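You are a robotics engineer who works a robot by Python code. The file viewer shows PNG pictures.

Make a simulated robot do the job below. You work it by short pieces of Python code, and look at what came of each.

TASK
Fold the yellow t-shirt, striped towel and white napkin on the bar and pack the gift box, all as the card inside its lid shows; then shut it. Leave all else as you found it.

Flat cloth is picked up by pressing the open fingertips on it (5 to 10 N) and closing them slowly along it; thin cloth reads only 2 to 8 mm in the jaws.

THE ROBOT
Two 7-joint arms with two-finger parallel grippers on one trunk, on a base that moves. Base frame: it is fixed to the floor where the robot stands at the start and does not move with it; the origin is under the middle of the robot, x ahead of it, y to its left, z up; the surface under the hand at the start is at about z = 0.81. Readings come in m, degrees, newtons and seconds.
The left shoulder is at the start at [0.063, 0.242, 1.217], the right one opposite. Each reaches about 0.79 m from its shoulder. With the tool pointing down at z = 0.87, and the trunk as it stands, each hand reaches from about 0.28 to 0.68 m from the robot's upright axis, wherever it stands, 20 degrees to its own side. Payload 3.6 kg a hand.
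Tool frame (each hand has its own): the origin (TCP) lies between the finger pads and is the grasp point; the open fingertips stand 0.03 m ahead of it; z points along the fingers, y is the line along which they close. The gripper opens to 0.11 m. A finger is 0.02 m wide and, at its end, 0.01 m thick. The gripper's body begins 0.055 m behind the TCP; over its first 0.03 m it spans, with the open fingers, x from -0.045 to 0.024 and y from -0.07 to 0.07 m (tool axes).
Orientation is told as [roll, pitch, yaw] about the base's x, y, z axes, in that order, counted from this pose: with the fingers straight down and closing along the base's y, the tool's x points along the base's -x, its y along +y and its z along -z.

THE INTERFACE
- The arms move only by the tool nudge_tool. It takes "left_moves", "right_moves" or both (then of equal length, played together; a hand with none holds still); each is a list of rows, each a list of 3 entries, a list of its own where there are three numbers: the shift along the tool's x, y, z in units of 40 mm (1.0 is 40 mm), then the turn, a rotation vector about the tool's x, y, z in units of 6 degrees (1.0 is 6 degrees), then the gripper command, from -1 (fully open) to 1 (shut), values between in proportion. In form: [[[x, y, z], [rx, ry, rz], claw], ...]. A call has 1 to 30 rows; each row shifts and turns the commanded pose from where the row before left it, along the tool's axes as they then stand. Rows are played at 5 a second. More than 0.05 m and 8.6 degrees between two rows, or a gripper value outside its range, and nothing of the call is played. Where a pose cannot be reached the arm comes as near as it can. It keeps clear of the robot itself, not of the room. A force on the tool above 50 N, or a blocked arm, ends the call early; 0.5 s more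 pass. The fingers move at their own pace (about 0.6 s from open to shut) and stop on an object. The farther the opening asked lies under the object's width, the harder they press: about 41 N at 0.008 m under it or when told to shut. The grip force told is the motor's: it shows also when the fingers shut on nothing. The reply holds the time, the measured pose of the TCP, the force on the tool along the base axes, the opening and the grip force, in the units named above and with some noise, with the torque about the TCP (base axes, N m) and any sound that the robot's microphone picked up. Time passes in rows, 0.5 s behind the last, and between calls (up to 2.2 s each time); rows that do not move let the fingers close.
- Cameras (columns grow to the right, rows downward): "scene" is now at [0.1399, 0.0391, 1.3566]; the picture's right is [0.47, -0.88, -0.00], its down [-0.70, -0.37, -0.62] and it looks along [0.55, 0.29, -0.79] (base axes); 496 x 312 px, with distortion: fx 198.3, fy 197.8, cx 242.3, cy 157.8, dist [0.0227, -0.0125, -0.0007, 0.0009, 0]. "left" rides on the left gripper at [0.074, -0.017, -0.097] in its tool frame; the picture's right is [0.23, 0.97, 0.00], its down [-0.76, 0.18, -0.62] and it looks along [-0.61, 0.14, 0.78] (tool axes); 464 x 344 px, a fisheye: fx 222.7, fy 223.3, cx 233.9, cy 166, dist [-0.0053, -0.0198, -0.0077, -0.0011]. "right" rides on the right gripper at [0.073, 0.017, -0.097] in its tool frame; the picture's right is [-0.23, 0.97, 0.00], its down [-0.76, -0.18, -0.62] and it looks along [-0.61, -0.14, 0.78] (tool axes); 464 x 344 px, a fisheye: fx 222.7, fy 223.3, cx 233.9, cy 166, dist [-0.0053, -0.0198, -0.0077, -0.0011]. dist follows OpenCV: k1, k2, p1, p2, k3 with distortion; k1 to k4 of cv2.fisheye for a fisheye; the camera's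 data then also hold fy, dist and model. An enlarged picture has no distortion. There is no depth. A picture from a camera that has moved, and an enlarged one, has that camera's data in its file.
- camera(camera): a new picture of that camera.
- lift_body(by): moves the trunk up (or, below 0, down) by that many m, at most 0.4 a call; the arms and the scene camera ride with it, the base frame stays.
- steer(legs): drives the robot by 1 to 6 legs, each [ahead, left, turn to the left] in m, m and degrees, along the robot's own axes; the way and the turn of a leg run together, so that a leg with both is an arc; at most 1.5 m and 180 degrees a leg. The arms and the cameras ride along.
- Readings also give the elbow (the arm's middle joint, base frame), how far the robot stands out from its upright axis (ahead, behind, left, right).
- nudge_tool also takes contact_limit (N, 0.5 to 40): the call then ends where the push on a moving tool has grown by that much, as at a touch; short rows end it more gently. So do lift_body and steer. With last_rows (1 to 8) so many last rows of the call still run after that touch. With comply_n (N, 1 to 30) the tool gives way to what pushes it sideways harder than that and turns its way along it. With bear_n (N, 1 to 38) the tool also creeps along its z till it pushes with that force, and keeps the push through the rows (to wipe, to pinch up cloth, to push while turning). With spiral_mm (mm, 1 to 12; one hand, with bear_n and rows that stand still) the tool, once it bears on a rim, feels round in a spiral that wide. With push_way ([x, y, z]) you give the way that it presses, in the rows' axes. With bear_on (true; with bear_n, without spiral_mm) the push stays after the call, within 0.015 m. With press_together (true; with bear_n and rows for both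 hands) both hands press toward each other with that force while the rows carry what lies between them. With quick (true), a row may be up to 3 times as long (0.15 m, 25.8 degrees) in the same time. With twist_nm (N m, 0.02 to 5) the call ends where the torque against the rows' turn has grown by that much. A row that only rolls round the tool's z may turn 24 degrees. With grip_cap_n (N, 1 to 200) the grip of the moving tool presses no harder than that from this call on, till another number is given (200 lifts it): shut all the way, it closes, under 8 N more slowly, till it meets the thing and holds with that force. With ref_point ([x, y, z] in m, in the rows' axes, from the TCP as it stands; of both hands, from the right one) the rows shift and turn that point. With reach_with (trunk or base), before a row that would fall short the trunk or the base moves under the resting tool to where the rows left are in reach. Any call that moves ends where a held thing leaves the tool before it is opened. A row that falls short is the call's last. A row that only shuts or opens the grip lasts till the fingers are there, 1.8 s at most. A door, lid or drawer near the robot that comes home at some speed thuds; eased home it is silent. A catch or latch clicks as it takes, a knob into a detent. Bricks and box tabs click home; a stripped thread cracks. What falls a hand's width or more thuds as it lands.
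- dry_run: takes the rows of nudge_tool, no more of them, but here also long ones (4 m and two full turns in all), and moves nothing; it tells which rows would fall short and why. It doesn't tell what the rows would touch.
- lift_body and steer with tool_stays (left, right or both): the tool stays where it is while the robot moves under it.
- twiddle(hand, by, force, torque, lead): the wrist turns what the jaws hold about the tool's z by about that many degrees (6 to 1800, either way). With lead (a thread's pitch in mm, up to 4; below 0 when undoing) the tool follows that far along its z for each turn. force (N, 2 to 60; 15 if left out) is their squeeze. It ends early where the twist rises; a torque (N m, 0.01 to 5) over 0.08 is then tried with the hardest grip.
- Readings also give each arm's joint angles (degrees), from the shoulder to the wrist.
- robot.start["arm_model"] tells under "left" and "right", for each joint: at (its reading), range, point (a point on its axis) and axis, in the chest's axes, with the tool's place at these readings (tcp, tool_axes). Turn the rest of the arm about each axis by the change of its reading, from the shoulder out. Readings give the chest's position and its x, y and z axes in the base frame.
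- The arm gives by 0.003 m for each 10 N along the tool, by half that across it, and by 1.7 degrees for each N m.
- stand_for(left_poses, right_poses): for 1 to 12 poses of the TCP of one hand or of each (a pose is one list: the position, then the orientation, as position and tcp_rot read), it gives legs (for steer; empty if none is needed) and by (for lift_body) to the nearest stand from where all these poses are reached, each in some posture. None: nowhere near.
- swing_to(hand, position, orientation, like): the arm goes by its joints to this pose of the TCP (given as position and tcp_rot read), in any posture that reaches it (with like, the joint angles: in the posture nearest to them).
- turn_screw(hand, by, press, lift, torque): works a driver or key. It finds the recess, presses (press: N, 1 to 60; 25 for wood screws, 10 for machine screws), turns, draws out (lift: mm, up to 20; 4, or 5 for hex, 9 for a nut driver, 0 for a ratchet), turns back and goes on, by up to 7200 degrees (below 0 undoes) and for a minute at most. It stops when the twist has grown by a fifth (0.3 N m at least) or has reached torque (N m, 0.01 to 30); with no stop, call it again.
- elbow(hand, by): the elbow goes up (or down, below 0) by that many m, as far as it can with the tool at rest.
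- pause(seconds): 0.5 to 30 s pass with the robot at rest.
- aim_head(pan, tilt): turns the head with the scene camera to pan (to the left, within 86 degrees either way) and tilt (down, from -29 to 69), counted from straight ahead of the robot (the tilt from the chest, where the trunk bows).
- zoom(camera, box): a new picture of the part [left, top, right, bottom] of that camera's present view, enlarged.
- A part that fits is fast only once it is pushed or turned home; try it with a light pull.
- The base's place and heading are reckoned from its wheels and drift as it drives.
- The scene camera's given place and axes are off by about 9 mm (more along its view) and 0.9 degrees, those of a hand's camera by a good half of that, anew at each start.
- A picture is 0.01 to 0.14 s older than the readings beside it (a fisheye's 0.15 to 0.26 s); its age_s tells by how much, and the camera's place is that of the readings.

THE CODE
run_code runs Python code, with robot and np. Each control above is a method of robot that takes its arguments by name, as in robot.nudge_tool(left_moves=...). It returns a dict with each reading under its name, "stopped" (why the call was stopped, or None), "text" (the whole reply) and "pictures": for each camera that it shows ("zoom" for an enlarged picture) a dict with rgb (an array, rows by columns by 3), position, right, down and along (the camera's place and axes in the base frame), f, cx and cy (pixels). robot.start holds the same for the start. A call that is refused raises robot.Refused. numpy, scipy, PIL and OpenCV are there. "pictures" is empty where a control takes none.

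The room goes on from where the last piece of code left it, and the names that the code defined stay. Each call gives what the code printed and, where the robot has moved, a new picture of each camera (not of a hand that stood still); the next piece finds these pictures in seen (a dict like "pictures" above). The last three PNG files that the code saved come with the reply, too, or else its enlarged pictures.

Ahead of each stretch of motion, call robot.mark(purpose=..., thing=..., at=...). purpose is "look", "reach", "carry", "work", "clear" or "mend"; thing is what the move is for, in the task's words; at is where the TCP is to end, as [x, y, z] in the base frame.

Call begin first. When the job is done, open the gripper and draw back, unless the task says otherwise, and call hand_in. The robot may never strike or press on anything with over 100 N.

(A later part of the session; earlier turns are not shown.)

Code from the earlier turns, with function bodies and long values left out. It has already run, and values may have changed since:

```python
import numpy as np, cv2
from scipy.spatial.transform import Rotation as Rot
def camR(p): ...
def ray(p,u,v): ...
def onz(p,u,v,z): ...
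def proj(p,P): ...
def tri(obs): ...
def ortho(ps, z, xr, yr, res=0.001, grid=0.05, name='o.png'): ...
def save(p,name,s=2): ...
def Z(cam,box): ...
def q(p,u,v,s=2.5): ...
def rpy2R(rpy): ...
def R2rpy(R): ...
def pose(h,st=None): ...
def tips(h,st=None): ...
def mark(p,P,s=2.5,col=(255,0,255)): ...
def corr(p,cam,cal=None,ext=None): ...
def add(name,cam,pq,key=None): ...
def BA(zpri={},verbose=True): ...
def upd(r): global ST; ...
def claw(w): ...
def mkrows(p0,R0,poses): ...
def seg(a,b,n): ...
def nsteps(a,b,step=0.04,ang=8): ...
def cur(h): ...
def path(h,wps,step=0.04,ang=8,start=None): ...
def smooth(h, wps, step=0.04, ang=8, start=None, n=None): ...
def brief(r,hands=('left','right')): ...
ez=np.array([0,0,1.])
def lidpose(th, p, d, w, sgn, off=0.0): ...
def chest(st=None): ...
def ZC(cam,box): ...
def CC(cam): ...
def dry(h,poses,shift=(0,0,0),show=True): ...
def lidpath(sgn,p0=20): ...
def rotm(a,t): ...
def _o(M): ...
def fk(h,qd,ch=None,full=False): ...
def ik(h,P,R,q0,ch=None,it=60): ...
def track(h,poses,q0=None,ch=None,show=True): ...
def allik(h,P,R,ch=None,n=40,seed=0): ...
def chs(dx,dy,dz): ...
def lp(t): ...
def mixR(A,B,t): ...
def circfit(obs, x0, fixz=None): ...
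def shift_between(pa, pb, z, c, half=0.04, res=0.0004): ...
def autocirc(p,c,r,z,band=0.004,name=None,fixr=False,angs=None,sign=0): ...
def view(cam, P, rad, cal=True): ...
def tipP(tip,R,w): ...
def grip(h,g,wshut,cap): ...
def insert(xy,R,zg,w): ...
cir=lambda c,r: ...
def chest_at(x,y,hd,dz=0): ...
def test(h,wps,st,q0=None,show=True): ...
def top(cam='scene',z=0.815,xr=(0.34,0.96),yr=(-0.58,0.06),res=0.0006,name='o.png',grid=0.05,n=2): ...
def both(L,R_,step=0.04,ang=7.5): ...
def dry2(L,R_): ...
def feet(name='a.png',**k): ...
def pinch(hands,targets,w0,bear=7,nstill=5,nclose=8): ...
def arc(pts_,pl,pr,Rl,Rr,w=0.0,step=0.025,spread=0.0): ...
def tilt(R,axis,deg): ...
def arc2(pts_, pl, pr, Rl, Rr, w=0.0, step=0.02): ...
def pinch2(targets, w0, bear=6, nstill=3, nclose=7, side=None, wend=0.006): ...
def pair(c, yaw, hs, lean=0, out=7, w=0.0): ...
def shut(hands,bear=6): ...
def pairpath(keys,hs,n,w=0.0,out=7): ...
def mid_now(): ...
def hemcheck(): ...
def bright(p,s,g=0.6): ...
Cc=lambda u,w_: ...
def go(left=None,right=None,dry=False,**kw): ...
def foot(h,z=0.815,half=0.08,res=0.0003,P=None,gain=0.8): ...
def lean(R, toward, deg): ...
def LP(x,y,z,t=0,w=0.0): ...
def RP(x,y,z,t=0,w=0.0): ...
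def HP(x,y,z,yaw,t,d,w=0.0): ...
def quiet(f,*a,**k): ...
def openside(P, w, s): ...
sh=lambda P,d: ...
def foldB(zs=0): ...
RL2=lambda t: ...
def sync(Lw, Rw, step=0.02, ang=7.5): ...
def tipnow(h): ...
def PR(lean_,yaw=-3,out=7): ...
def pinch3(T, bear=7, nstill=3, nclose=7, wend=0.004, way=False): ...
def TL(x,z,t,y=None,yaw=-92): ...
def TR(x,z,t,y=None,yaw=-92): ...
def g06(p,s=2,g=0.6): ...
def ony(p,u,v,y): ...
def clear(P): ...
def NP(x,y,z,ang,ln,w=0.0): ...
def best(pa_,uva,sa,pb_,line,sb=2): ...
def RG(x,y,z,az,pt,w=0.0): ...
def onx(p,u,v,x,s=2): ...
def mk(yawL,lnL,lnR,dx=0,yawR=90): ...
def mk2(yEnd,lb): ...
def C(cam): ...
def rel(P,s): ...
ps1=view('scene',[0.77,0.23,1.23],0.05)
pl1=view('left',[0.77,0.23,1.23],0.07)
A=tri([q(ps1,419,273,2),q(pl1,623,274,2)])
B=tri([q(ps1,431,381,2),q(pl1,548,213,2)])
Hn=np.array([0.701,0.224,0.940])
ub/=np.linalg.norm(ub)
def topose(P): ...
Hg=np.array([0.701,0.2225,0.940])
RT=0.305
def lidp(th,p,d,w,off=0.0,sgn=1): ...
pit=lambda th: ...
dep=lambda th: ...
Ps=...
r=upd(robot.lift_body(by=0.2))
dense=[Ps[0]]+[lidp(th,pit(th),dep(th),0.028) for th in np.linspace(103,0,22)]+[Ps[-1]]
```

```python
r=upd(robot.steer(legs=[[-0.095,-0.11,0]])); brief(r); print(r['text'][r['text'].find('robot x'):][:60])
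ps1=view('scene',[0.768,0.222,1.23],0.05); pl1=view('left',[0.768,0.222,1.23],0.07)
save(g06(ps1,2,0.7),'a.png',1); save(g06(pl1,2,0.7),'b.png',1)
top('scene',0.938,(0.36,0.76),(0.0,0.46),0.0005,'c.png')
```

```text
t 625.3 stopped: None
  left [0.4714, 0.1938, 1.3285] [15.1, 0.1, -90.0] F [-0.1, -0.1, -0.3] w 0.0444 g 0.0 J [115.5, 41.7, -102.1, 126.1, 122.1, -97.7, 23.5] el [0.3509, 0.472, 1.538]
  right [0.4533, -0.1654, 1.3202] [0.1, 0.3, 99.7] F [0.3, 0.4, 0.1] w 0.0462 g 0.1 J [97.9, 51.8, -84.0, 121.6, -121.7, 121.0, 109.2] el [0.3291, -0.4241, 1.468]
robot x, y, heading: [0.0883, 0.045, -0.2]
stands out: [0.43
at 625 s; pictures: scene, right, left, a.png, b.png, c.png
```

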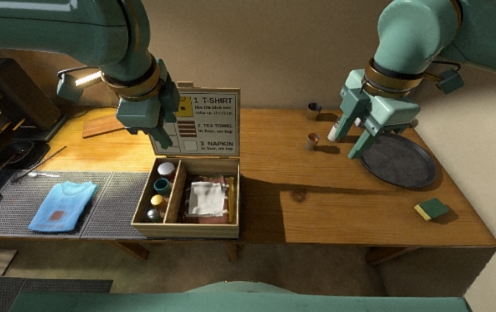

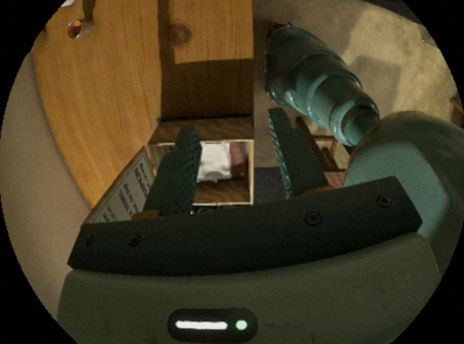

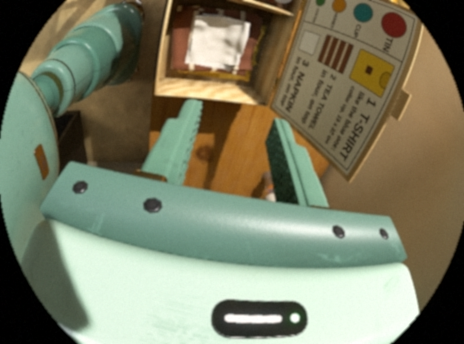

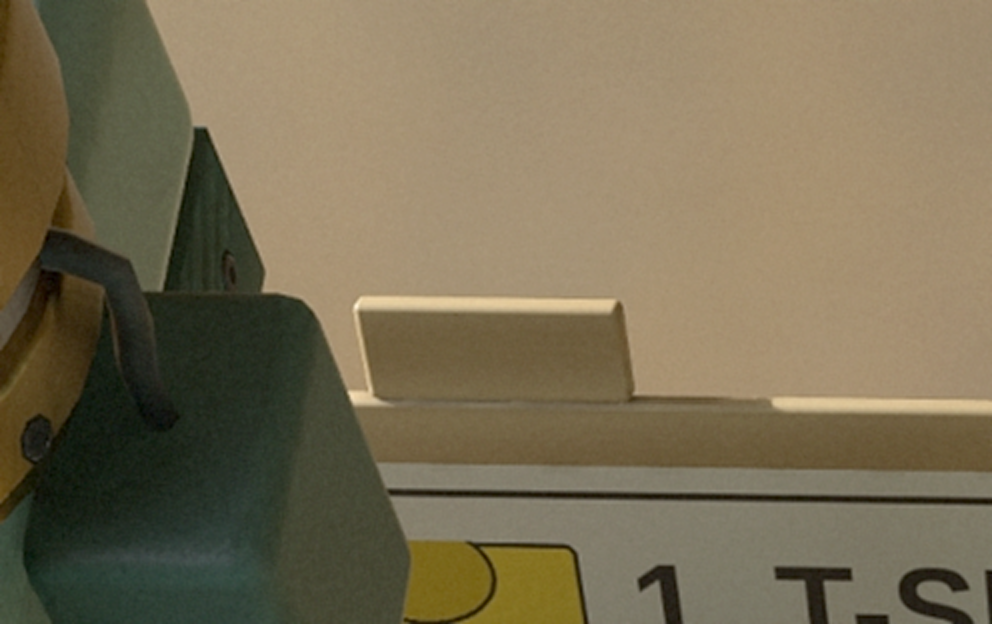

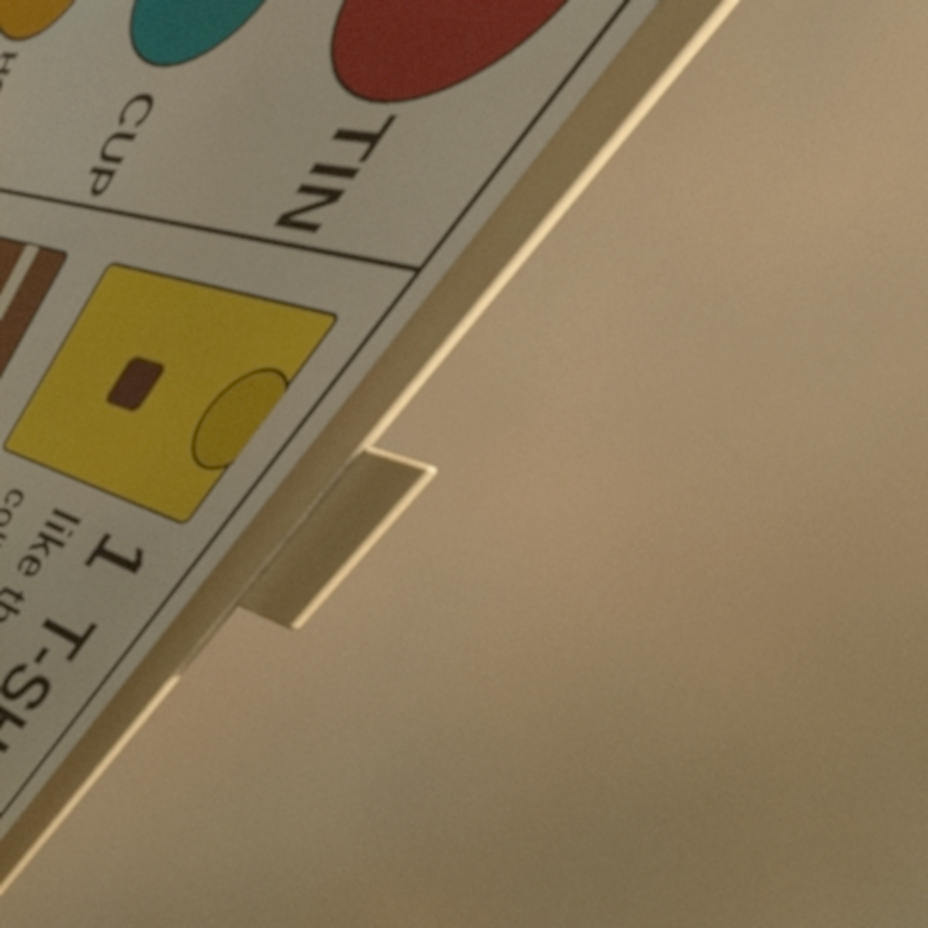

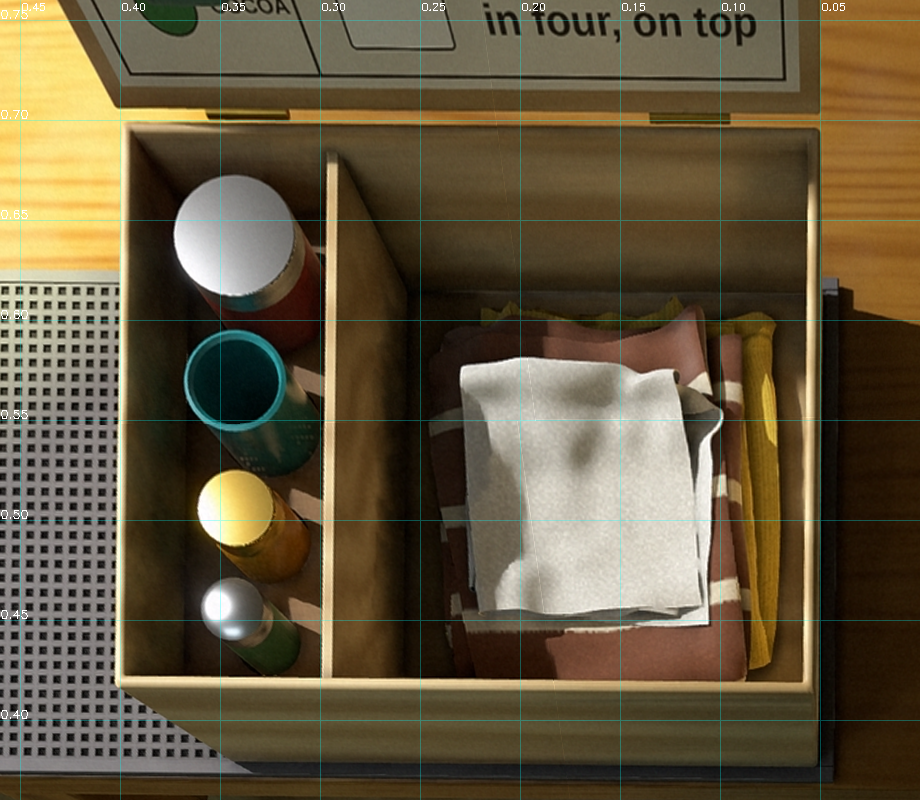

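```python
A=tri([q(ps1,357,303,2),q(pl1,433,469,2)]); B=tri([q(ps1,621,307,2),q(pl1,295,627,2)]); print(A,B)
T=(A[0]+B[0])/2; Hg=np.array([0.701,T[1],0.940]); d=T-Hg; print(np.hypot(d[0],d[2]),np.degrees(np.arctan2(d[2],-d[0])))
P1=lidp(102.7,65,0.018,0.05,-0.009); er=np.array([-np.cos(np.radians(102.7)),0,np.sin(np.radians(102.7))])
P0=sh(P1,er*0.036); Pm=sh(P1,er*0.07+np.array([-0.07,0,0]))
L=smooth('left',[Pm,P0],step=0.035); t=dry('left',L)
if 'every' in t and abs(np.hypot(d[0],d[2])-0.305)<0.006:
    robot.mark(purpose='reach',thing='gift box lid',at=[float(v) for v in P1[0]])
    r=go(left=L)
    pl1=view('left',T,0.05); ps1=view('scene',T,0.06); save(g06(pl1,2,0.7),'a.png',1); save(g06(ps1,2,0.7),'b.png',1)
```

```text
(array([0.7764, 0.2528, 1.2308]), [0.0002, 0.0002]) (array([0.7781, 0.2028, 1.2298]), [0.0001, 0.0001])
0.300112515685524 104.7157747436302
every row is in reach
t 627.7 stopped: None
  left [0.771, 0.2249, 1.2845] [24.7, 0.2, -90.4] F [-0.2, -0.2, -0.2] w 0.0508 g 0.1 J [92.9, 16.0, -90.3, 45.6, 102.4, -83.3, -34.5] el [0.4259, 0.3437, 1.4491]
  > left joints allow a turn about the tool's z of: [130.0, -210.0]
at 628 s; pictures: scene, left, a.png, b.png
```

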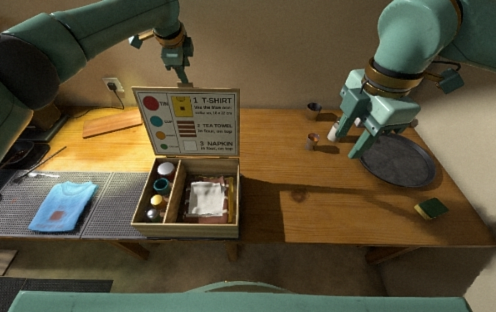

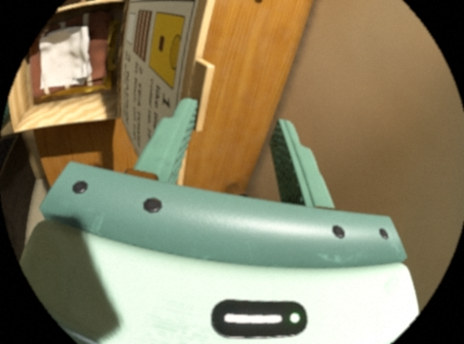

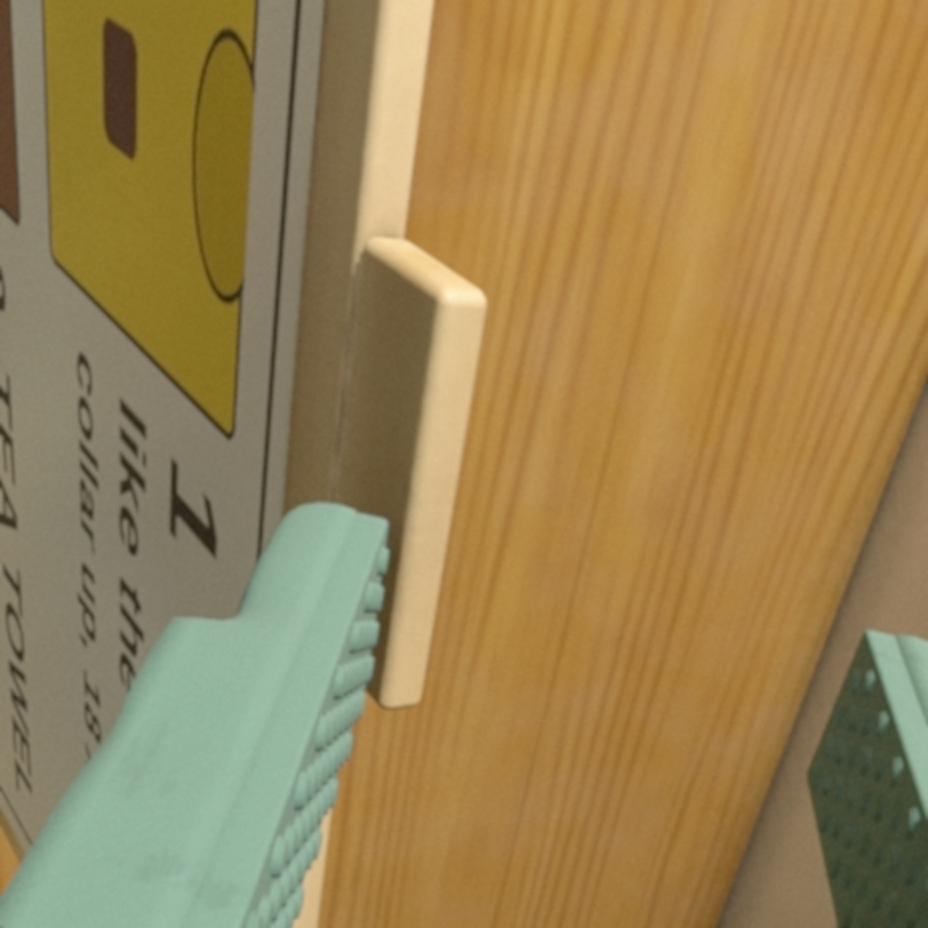

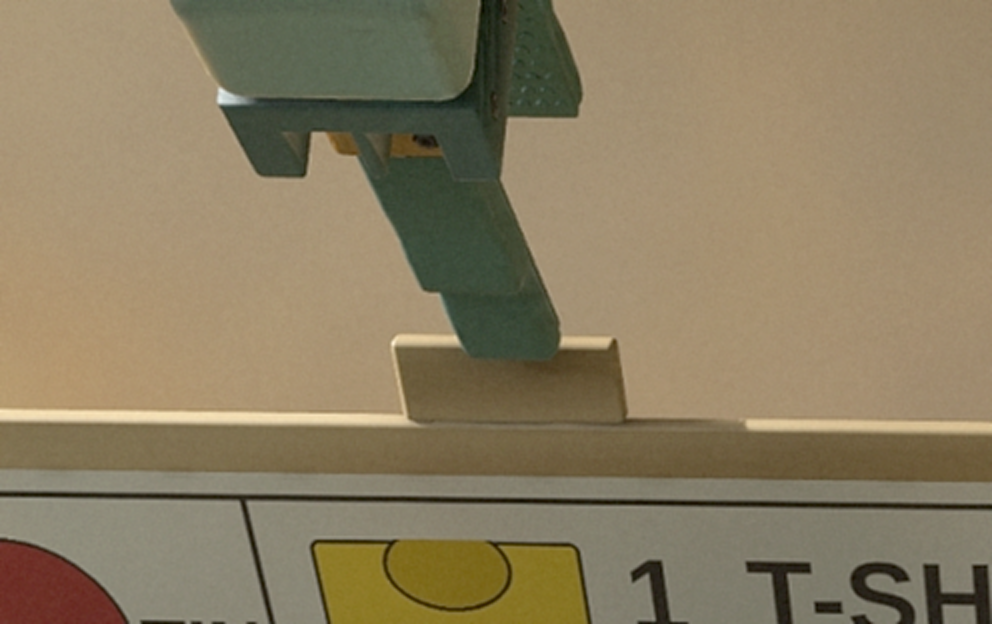

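```python
A=tri([q(ps1,395,345,2),q(pl1,440,297,2)]); B=tri([q(ps1,617,347,2),q(pl1,384,705,2)]); D=tri([q(ps1,408,419,2),q(pl1,368,246,2)]); print(A,B,D)
T=(A[0]+B[0])/2; d=T-Hg; print(T,np.hypot(d[0],d[2]),np.degrees(np.arctan2(d[2],-d[0])), np.linalg.norm(A[0]-B[0]), np.linalg.norm(A[0]-D[0]))
print(onz(*q(pl1,485,298,2),A[0][2]-0.001))
```

```text
(array([0.7681, 0.2519, 1.2333]), [0.002, 0.002]) (array([0.7688, 0.2021, 1.2323]), [0.0022, 0.0022]) (array([0.7649, 0.2521, 1.2171]), [0.0016, 0.0016])
[0.7684 0.227  1.2328] 0.3004896948686234 102.96839424039449 0.04981209060391312 0.016510287459805022
[0.7721 0.2538 1.2323]
at 628 s; pictures: none, as the robot has not moved
```

```python
Hg=np.array([0.701,0.227,0.940]); RT=0.3005
dep=lambda th: float(np.interp(th,[0,12,30,103],[0.009,0.010,0.016,0.018]))
P1=lidp(103,65,0.018,0.036,-0.006); P2=lidp(102.5,65,0.018,0.026,-0.001)
La=smooth('left',[P1],step=0.012)+[P2,P2]
Lb=[lidp(th,pit(th),dep(th),0.026) for th in (101.5,99.5,97,94,90.5,87,83,79,75,71,67,63,60)]
t=dry('left',La+Lb)
if 'every' in t:
    robot.mark(purpose='reach',thing='gift box lid',at=[float(v) for v in P2[0]])
    r=go(left=La,contact_limit=5)
    if not r['stopped']:
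        robot.mark(purpose='work',thing='gift box lid',at=[float(v) for v in Lb[-1][0]])
        r=go(left=Lb)
    save(g06(view('left',tipnow('left'),0.05),2,0.7),'a.png',1)
```

```text
every row is in reach
t 629.8 stopped: stopped in row 4 (left hand): the force on the tool changed by as much as was asked; the commanded pose now lies on the row's line, as far along as the tool got
  left [0.7635, 0.2267, 1.2557] [24.9, -0.2, -90.9] F [-2.9, 0.0, -0.1] w 0.036 g 1.1 J [90.9, 18.5, -92.8, 50.3, 100.6, -78.8, -33.4] el [0.4241, 0.357, 1.438]
  > left joints allow a turn about the tool's z of: [140.0, -210.0]
  > stopped in row 4 (left hand): the force on the tool changed by as much as was asked; the commanded pose now lies on the row's line, as far along as the tool got
at 630 s; pictures: scene, left, a.png
```

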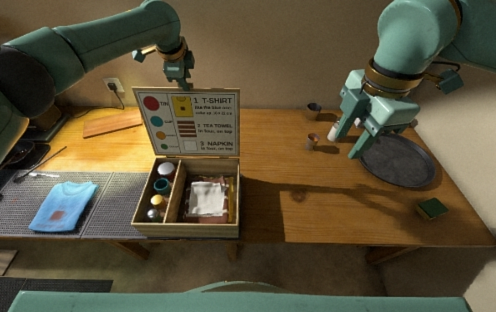

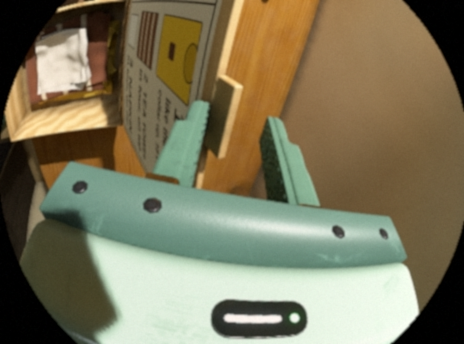

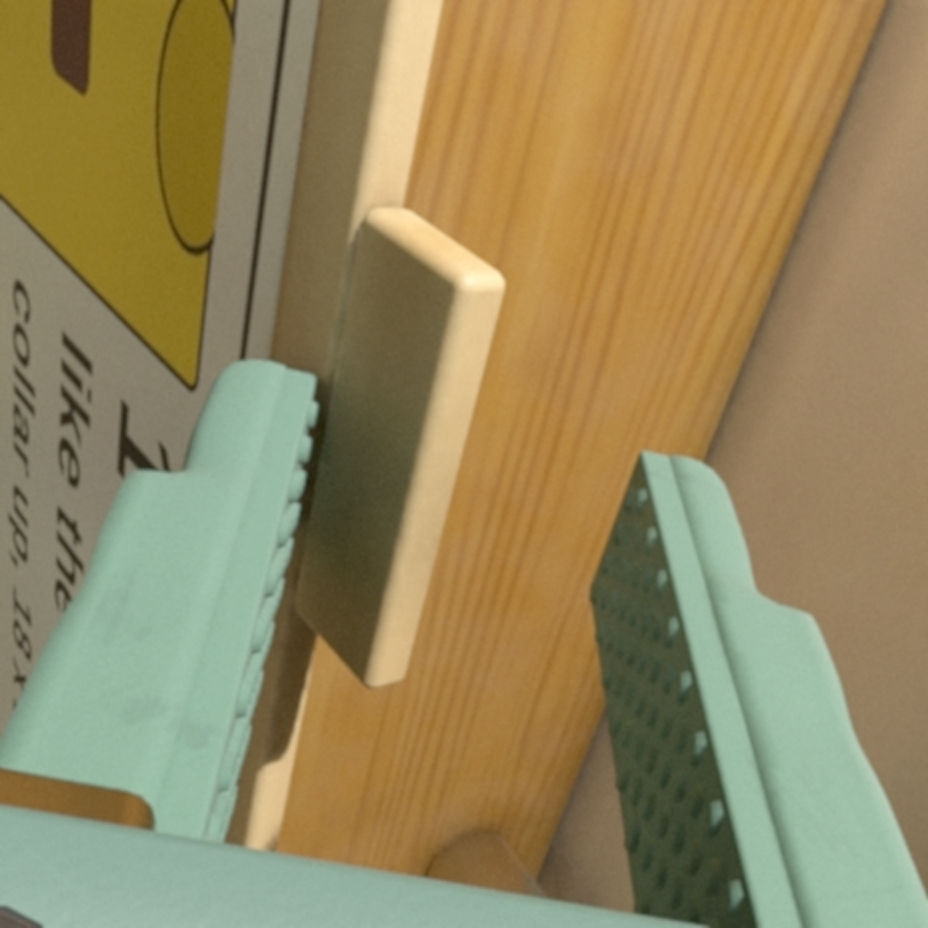

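```python
Lb=[lidp(101.8,65,0.018,0.030),lidp(101.2,64.5,0.018,0.026)]+[lidp(th,pit(th),dep(th),0.026) for th in (100,98,95.5,92.5,89,85.5,82,78,74,70,66,62,59)]
robot.mark(purpose='work',thing='gift box lid',at=[float(v) for v in Lb[-1][0]])
r=go(left=Lb)
save(g06(view('left',tipnow('left'),0.05),2,0.7),'a.png',1)
```

```text
t 633.1 stopped: None
  left [0.5413, 0.2282, 1.2095] [52.0, 0.0, -90.3] F [-1.0, 0.0, 0.1] w 0.0259 g 0.3 J [81.3, 49.4, -105.0, 131.1, 45.1, -93.5, 34.5] el [0.339, 0.5052, 1.3981]
  > left joints allow a turn about the tool's z of: [230.0, -220.0]
at 633 s; pictures: scene, left, a.png
```

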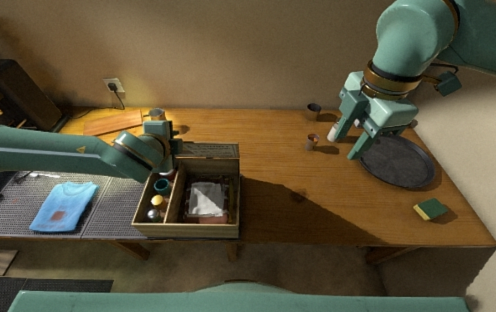

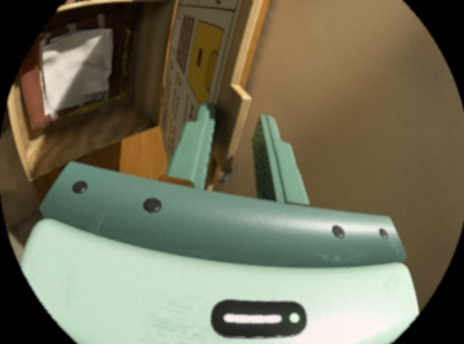

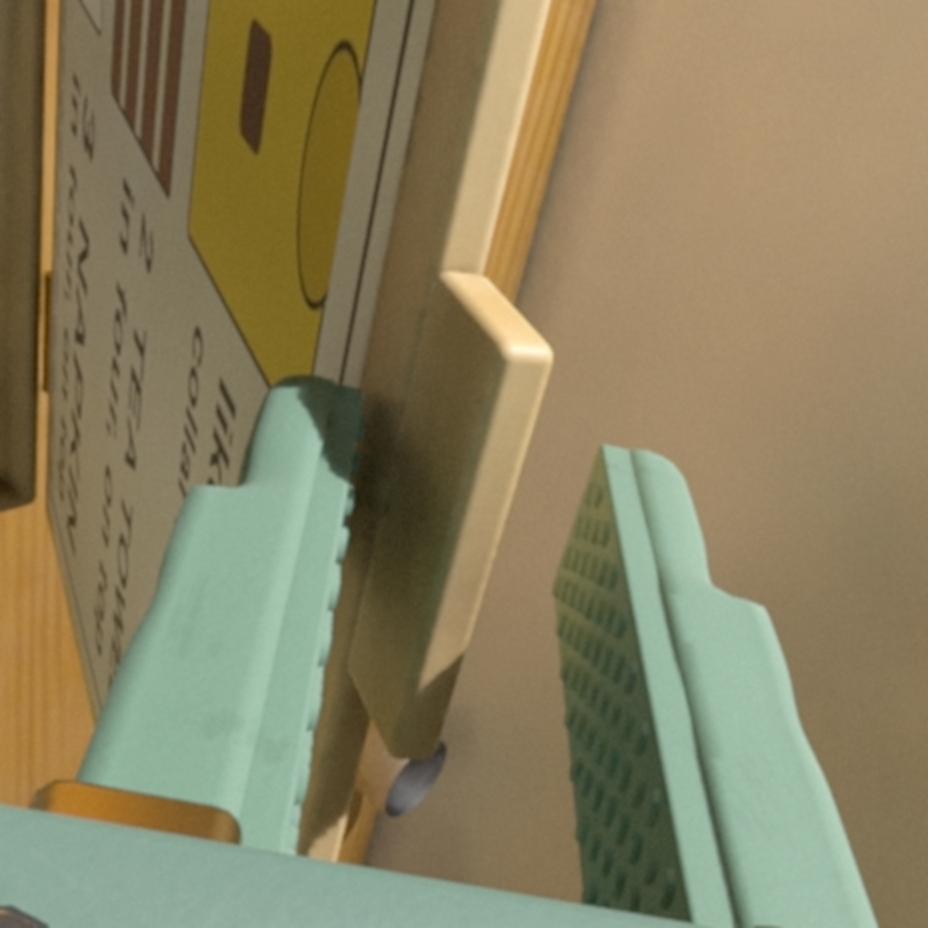

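```python
pv=view('left',tipnow('left'),0.05)
def ony(p,u,v,y,s=2):
    _,u,v=q(p,u,v,s); d=ray(p,u,v); o=np.array(p['position']); return o+d*(y-o[1])/d[1]
p0,R0_=pose('left')
for n,(u,v,y) in dict(tabedge=(505,358,0.252),tabbase=(441,273,0.252),tabedgeR=(392,757,0.202),tabbaseR=(350,672,0.202),lowtip=(360,388,p0[1]+0.01),uptip=(604,446,p0[1]+0.01),uptipR=(555,592,p0[1]-0.01)).items():
    P=ony(pv,u,v,y); d=P-Hg; print(n,P.round(4),(R0_.T@(P-p0)).round(4),round(np.hypot(d[0],d[2]),4),round(np.degrees(np.arctan2(d[2],-d[0])),1))
```

```text
tabedge [0.5505 0.252  1.1998] [ 0.0238 -0.002   0.0131] 0.3002 59.9
tabbase [0.5616 0.252  1.1829] [ 0.0239 -0.0085  0.0323] 0.2801 60.2
tabedgeR [0.5498 0.202  1.1994] [-0.0262 -0.0027  0.013 ] 0.3003 59.8
tabbaseR [0.5577 0.202  1.1853] [-0.0261 -0.0089  0.028 ] 0.2841 59.7
lowtip [0.5569 0.2382 1.179 ] [ 0.0101 -0.0145  0.031 ] 0.2791 58.9
uptip [0.5734 0.2382 1.2016] [0.0102 0.0135 0.0302] 0.291 64.0
uptipR [0.5735 0.2182 1.2016] [-0.0098  0.0136  0.0303] 0.291 64.0
at 633 s; pictures: 1598_zoom.png
```

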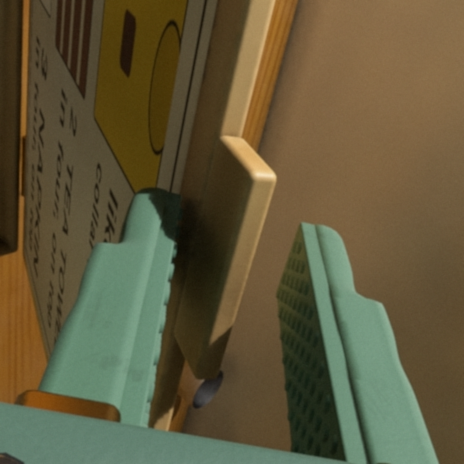

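```python
ths=[56,52,48,44,40,36,32,28,24,20,16.5,13,10,7.5,5.5,4,2.8,1.8,1.0,0.3,-0.4,-1.1,-1.8]
Lc=[lidp(th,pit(th),dep(th),0.026) for th in ths]
t=dry('left',Lc)
if 'every' in t:
    robot.mark(purpose='work',thing='gift box lid',at=[float(v) for v in Lc[-1][0]])
    r=go(left=Lc); print([l for l in r['text'].split('\n') if 'sound' in l.lower() or 'hear' in l.lower()])
    save(g06(view('left',tipnow('left'),0.06),2,0.7),'a.png',1)
```

```text
every row is in reach
t 638.0 stopped: None
  left [0.3863, 0.2308, 0.9509] [67.8, 0.0, -90.6] F [0.5, 0.3, 0.5] w 0.0259 g 0.0 J [38.5, 34.0, -124.8, 100.3, -7.7, -110.8, 75.5] el [0.272, 0.4411, 1.2139]
  > left joints allow a turn about the tool's z of: [270.0, -150.0]
[]
at 638 s; pictures: scene, left, a.png
```

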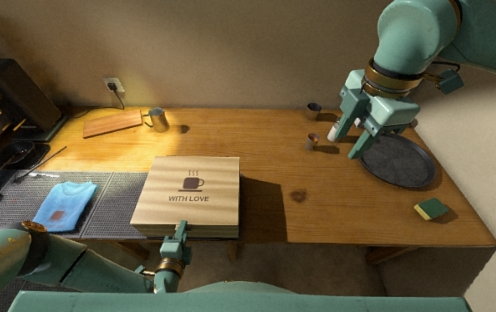

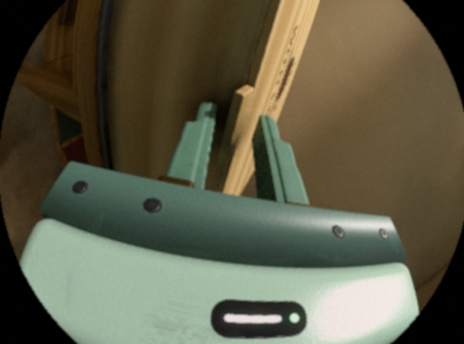

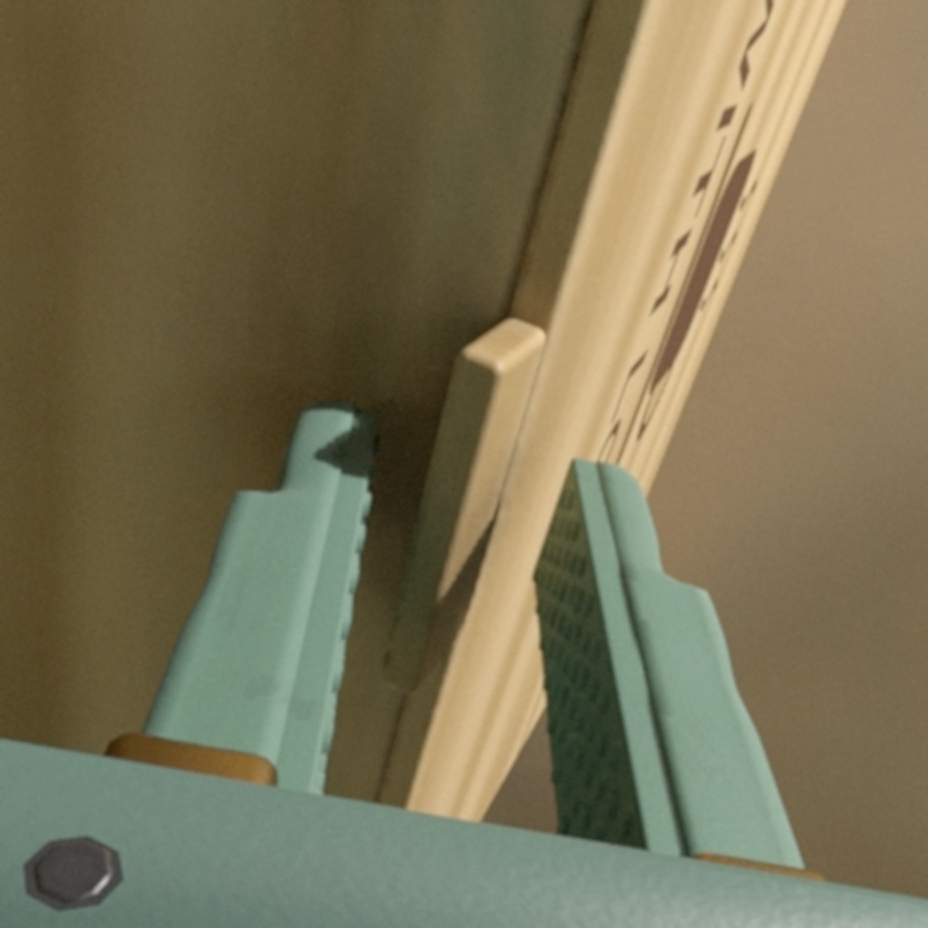

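```python
P=cur('left'); z_=P[1][:,2]
Pa=(P[0]-z_*0.028,P[1],0.04)
for end in ([0.36,0.30,1.09],[0.35,0.33,1.07],[0.35,0.33,1.04]):
    Pb=(np.array([0.345,0.26,0.99]),P[1],0.07); Pc=(np.array(end),lidp(30,45,0.01,0.1)[1],0.10)
    L=[(P[0]-z_*0.012,P[1],0.03),Pa]+smooth('left',[Pb,Pc],start=Pa,step=0.03)
    t=dry('left',L)
    if 'every' in t: break
if 'every' in t:
    robot.mark(purpose='clear',thing='gift box lid',at=end)
    r=go(left=L)
    save(g06(view('scene',[0.55,0.22,0.92],0.27),2,0.8),'a.png',1)
    save(g06(CC('scene'),3,0.8),'b.png',1)
    save(g06(view('right',[0.55,0.06,0.93],0.2),2,0.7),'c.png',1)
```

```text
every row is in reach
t 640.2 stopped: None
  left [0.3584, 0.2992, 1.0869] [45.4, 0.1, -90.8] F [0.0, -0.3, -0.2] w 0.0998 g 0.0 J [56.2, 66.5, -122.7, 143.9, 8.0, -94.6, 45.2] el [0.2309, 0.563, 1.342]
  > left joints allow a turn about the tool's z of: [230.0, -140.0]
at 640 s; pictures: scene, left, a.png, b.png, c.png
```

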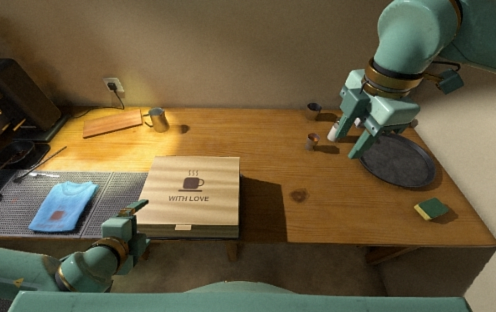

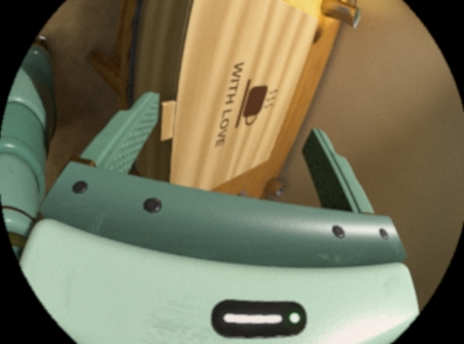

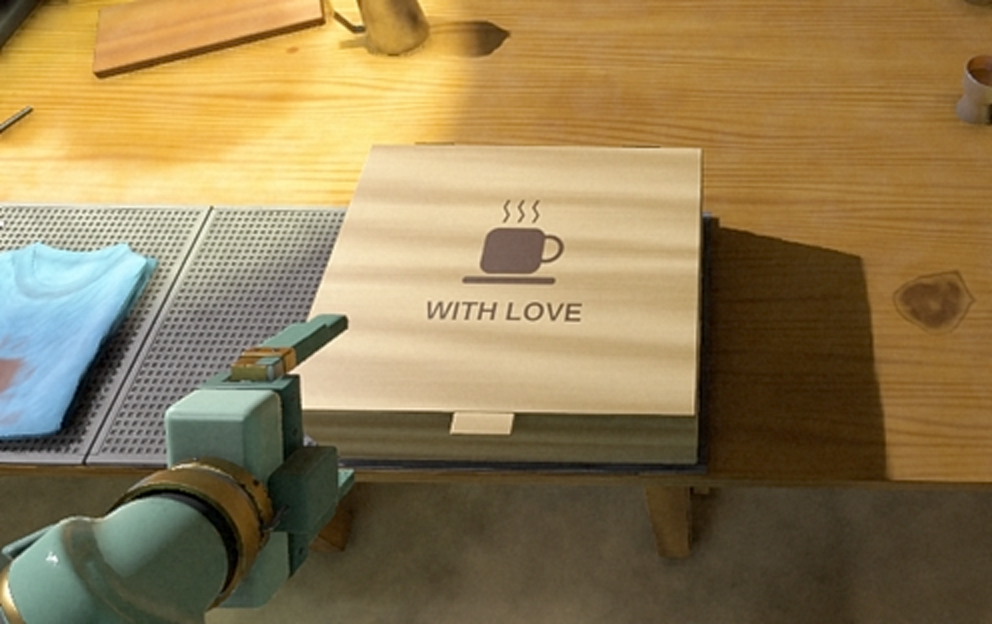

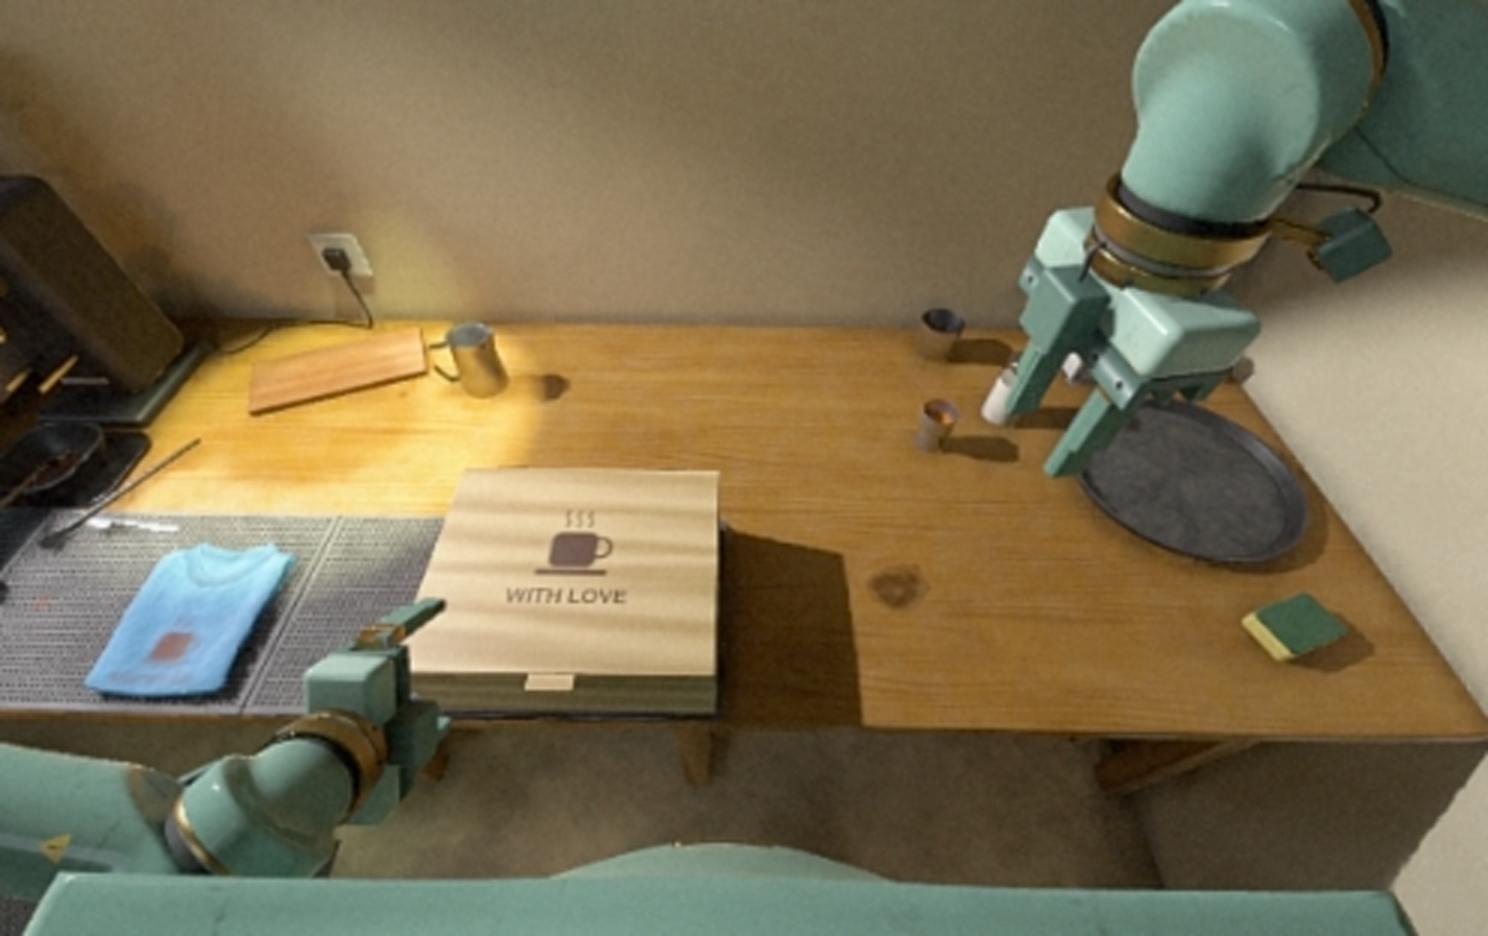

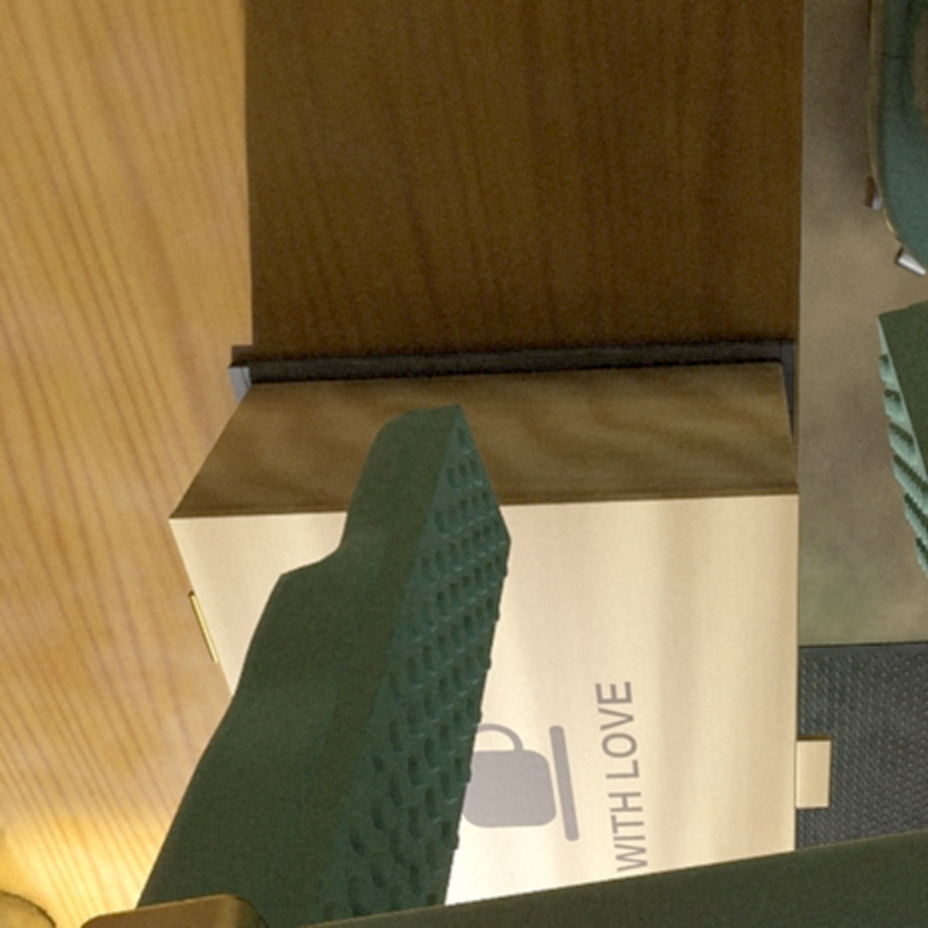

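```python
p0=corr(robot.start['pictures']['scene'],'scene')
ortho([p0],0.815,(0.30,1.25),(-0.6,1.1),0.0015,0.1,'a.png')
top('scene',0.815,(0.30,1.25),(-0.6,1.1),0.0015,'b.png',grid=0.1,n=3)
save(g06(p0,3,0.8),'c.png',1)
```

```text
at 640 s; pictures: a.png, b.png, c.png
```

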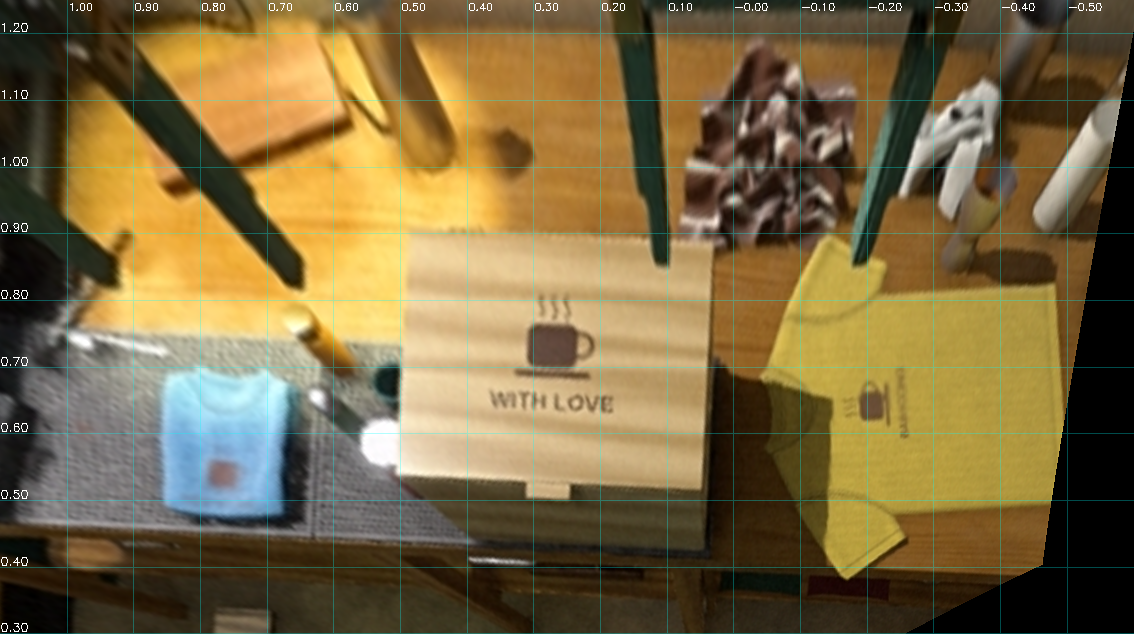

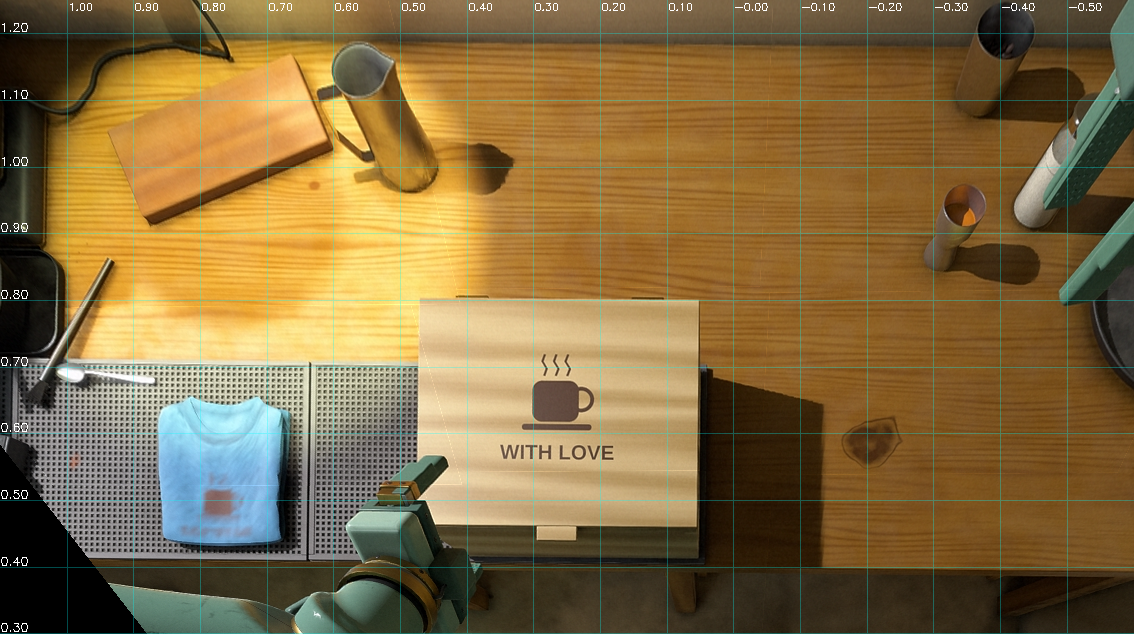

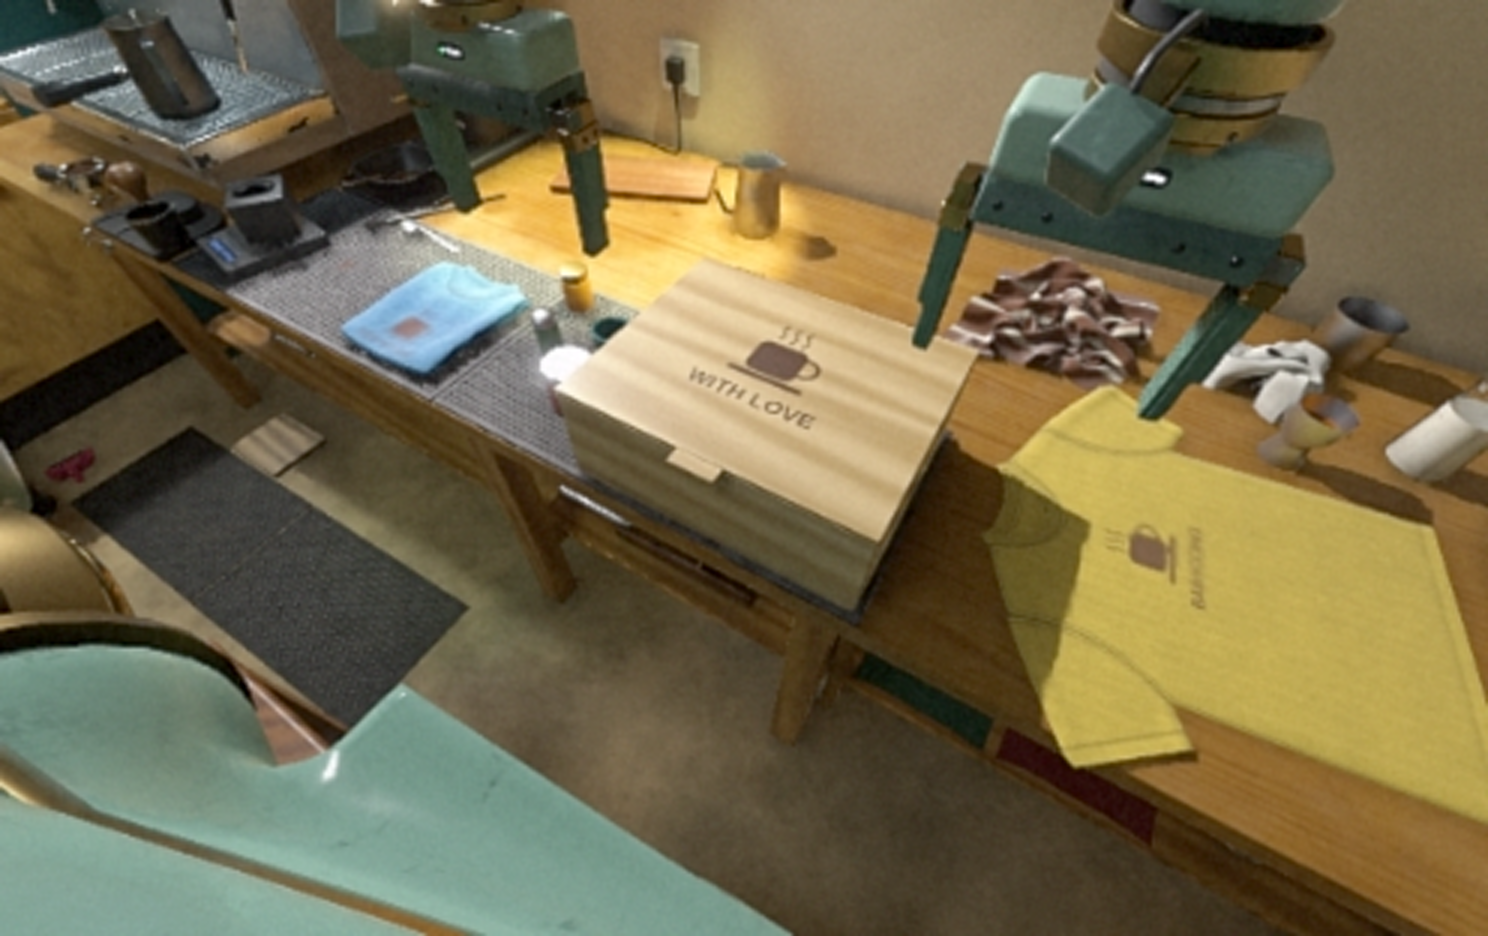

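Request:
hand_in()

```text
Handed in.
```

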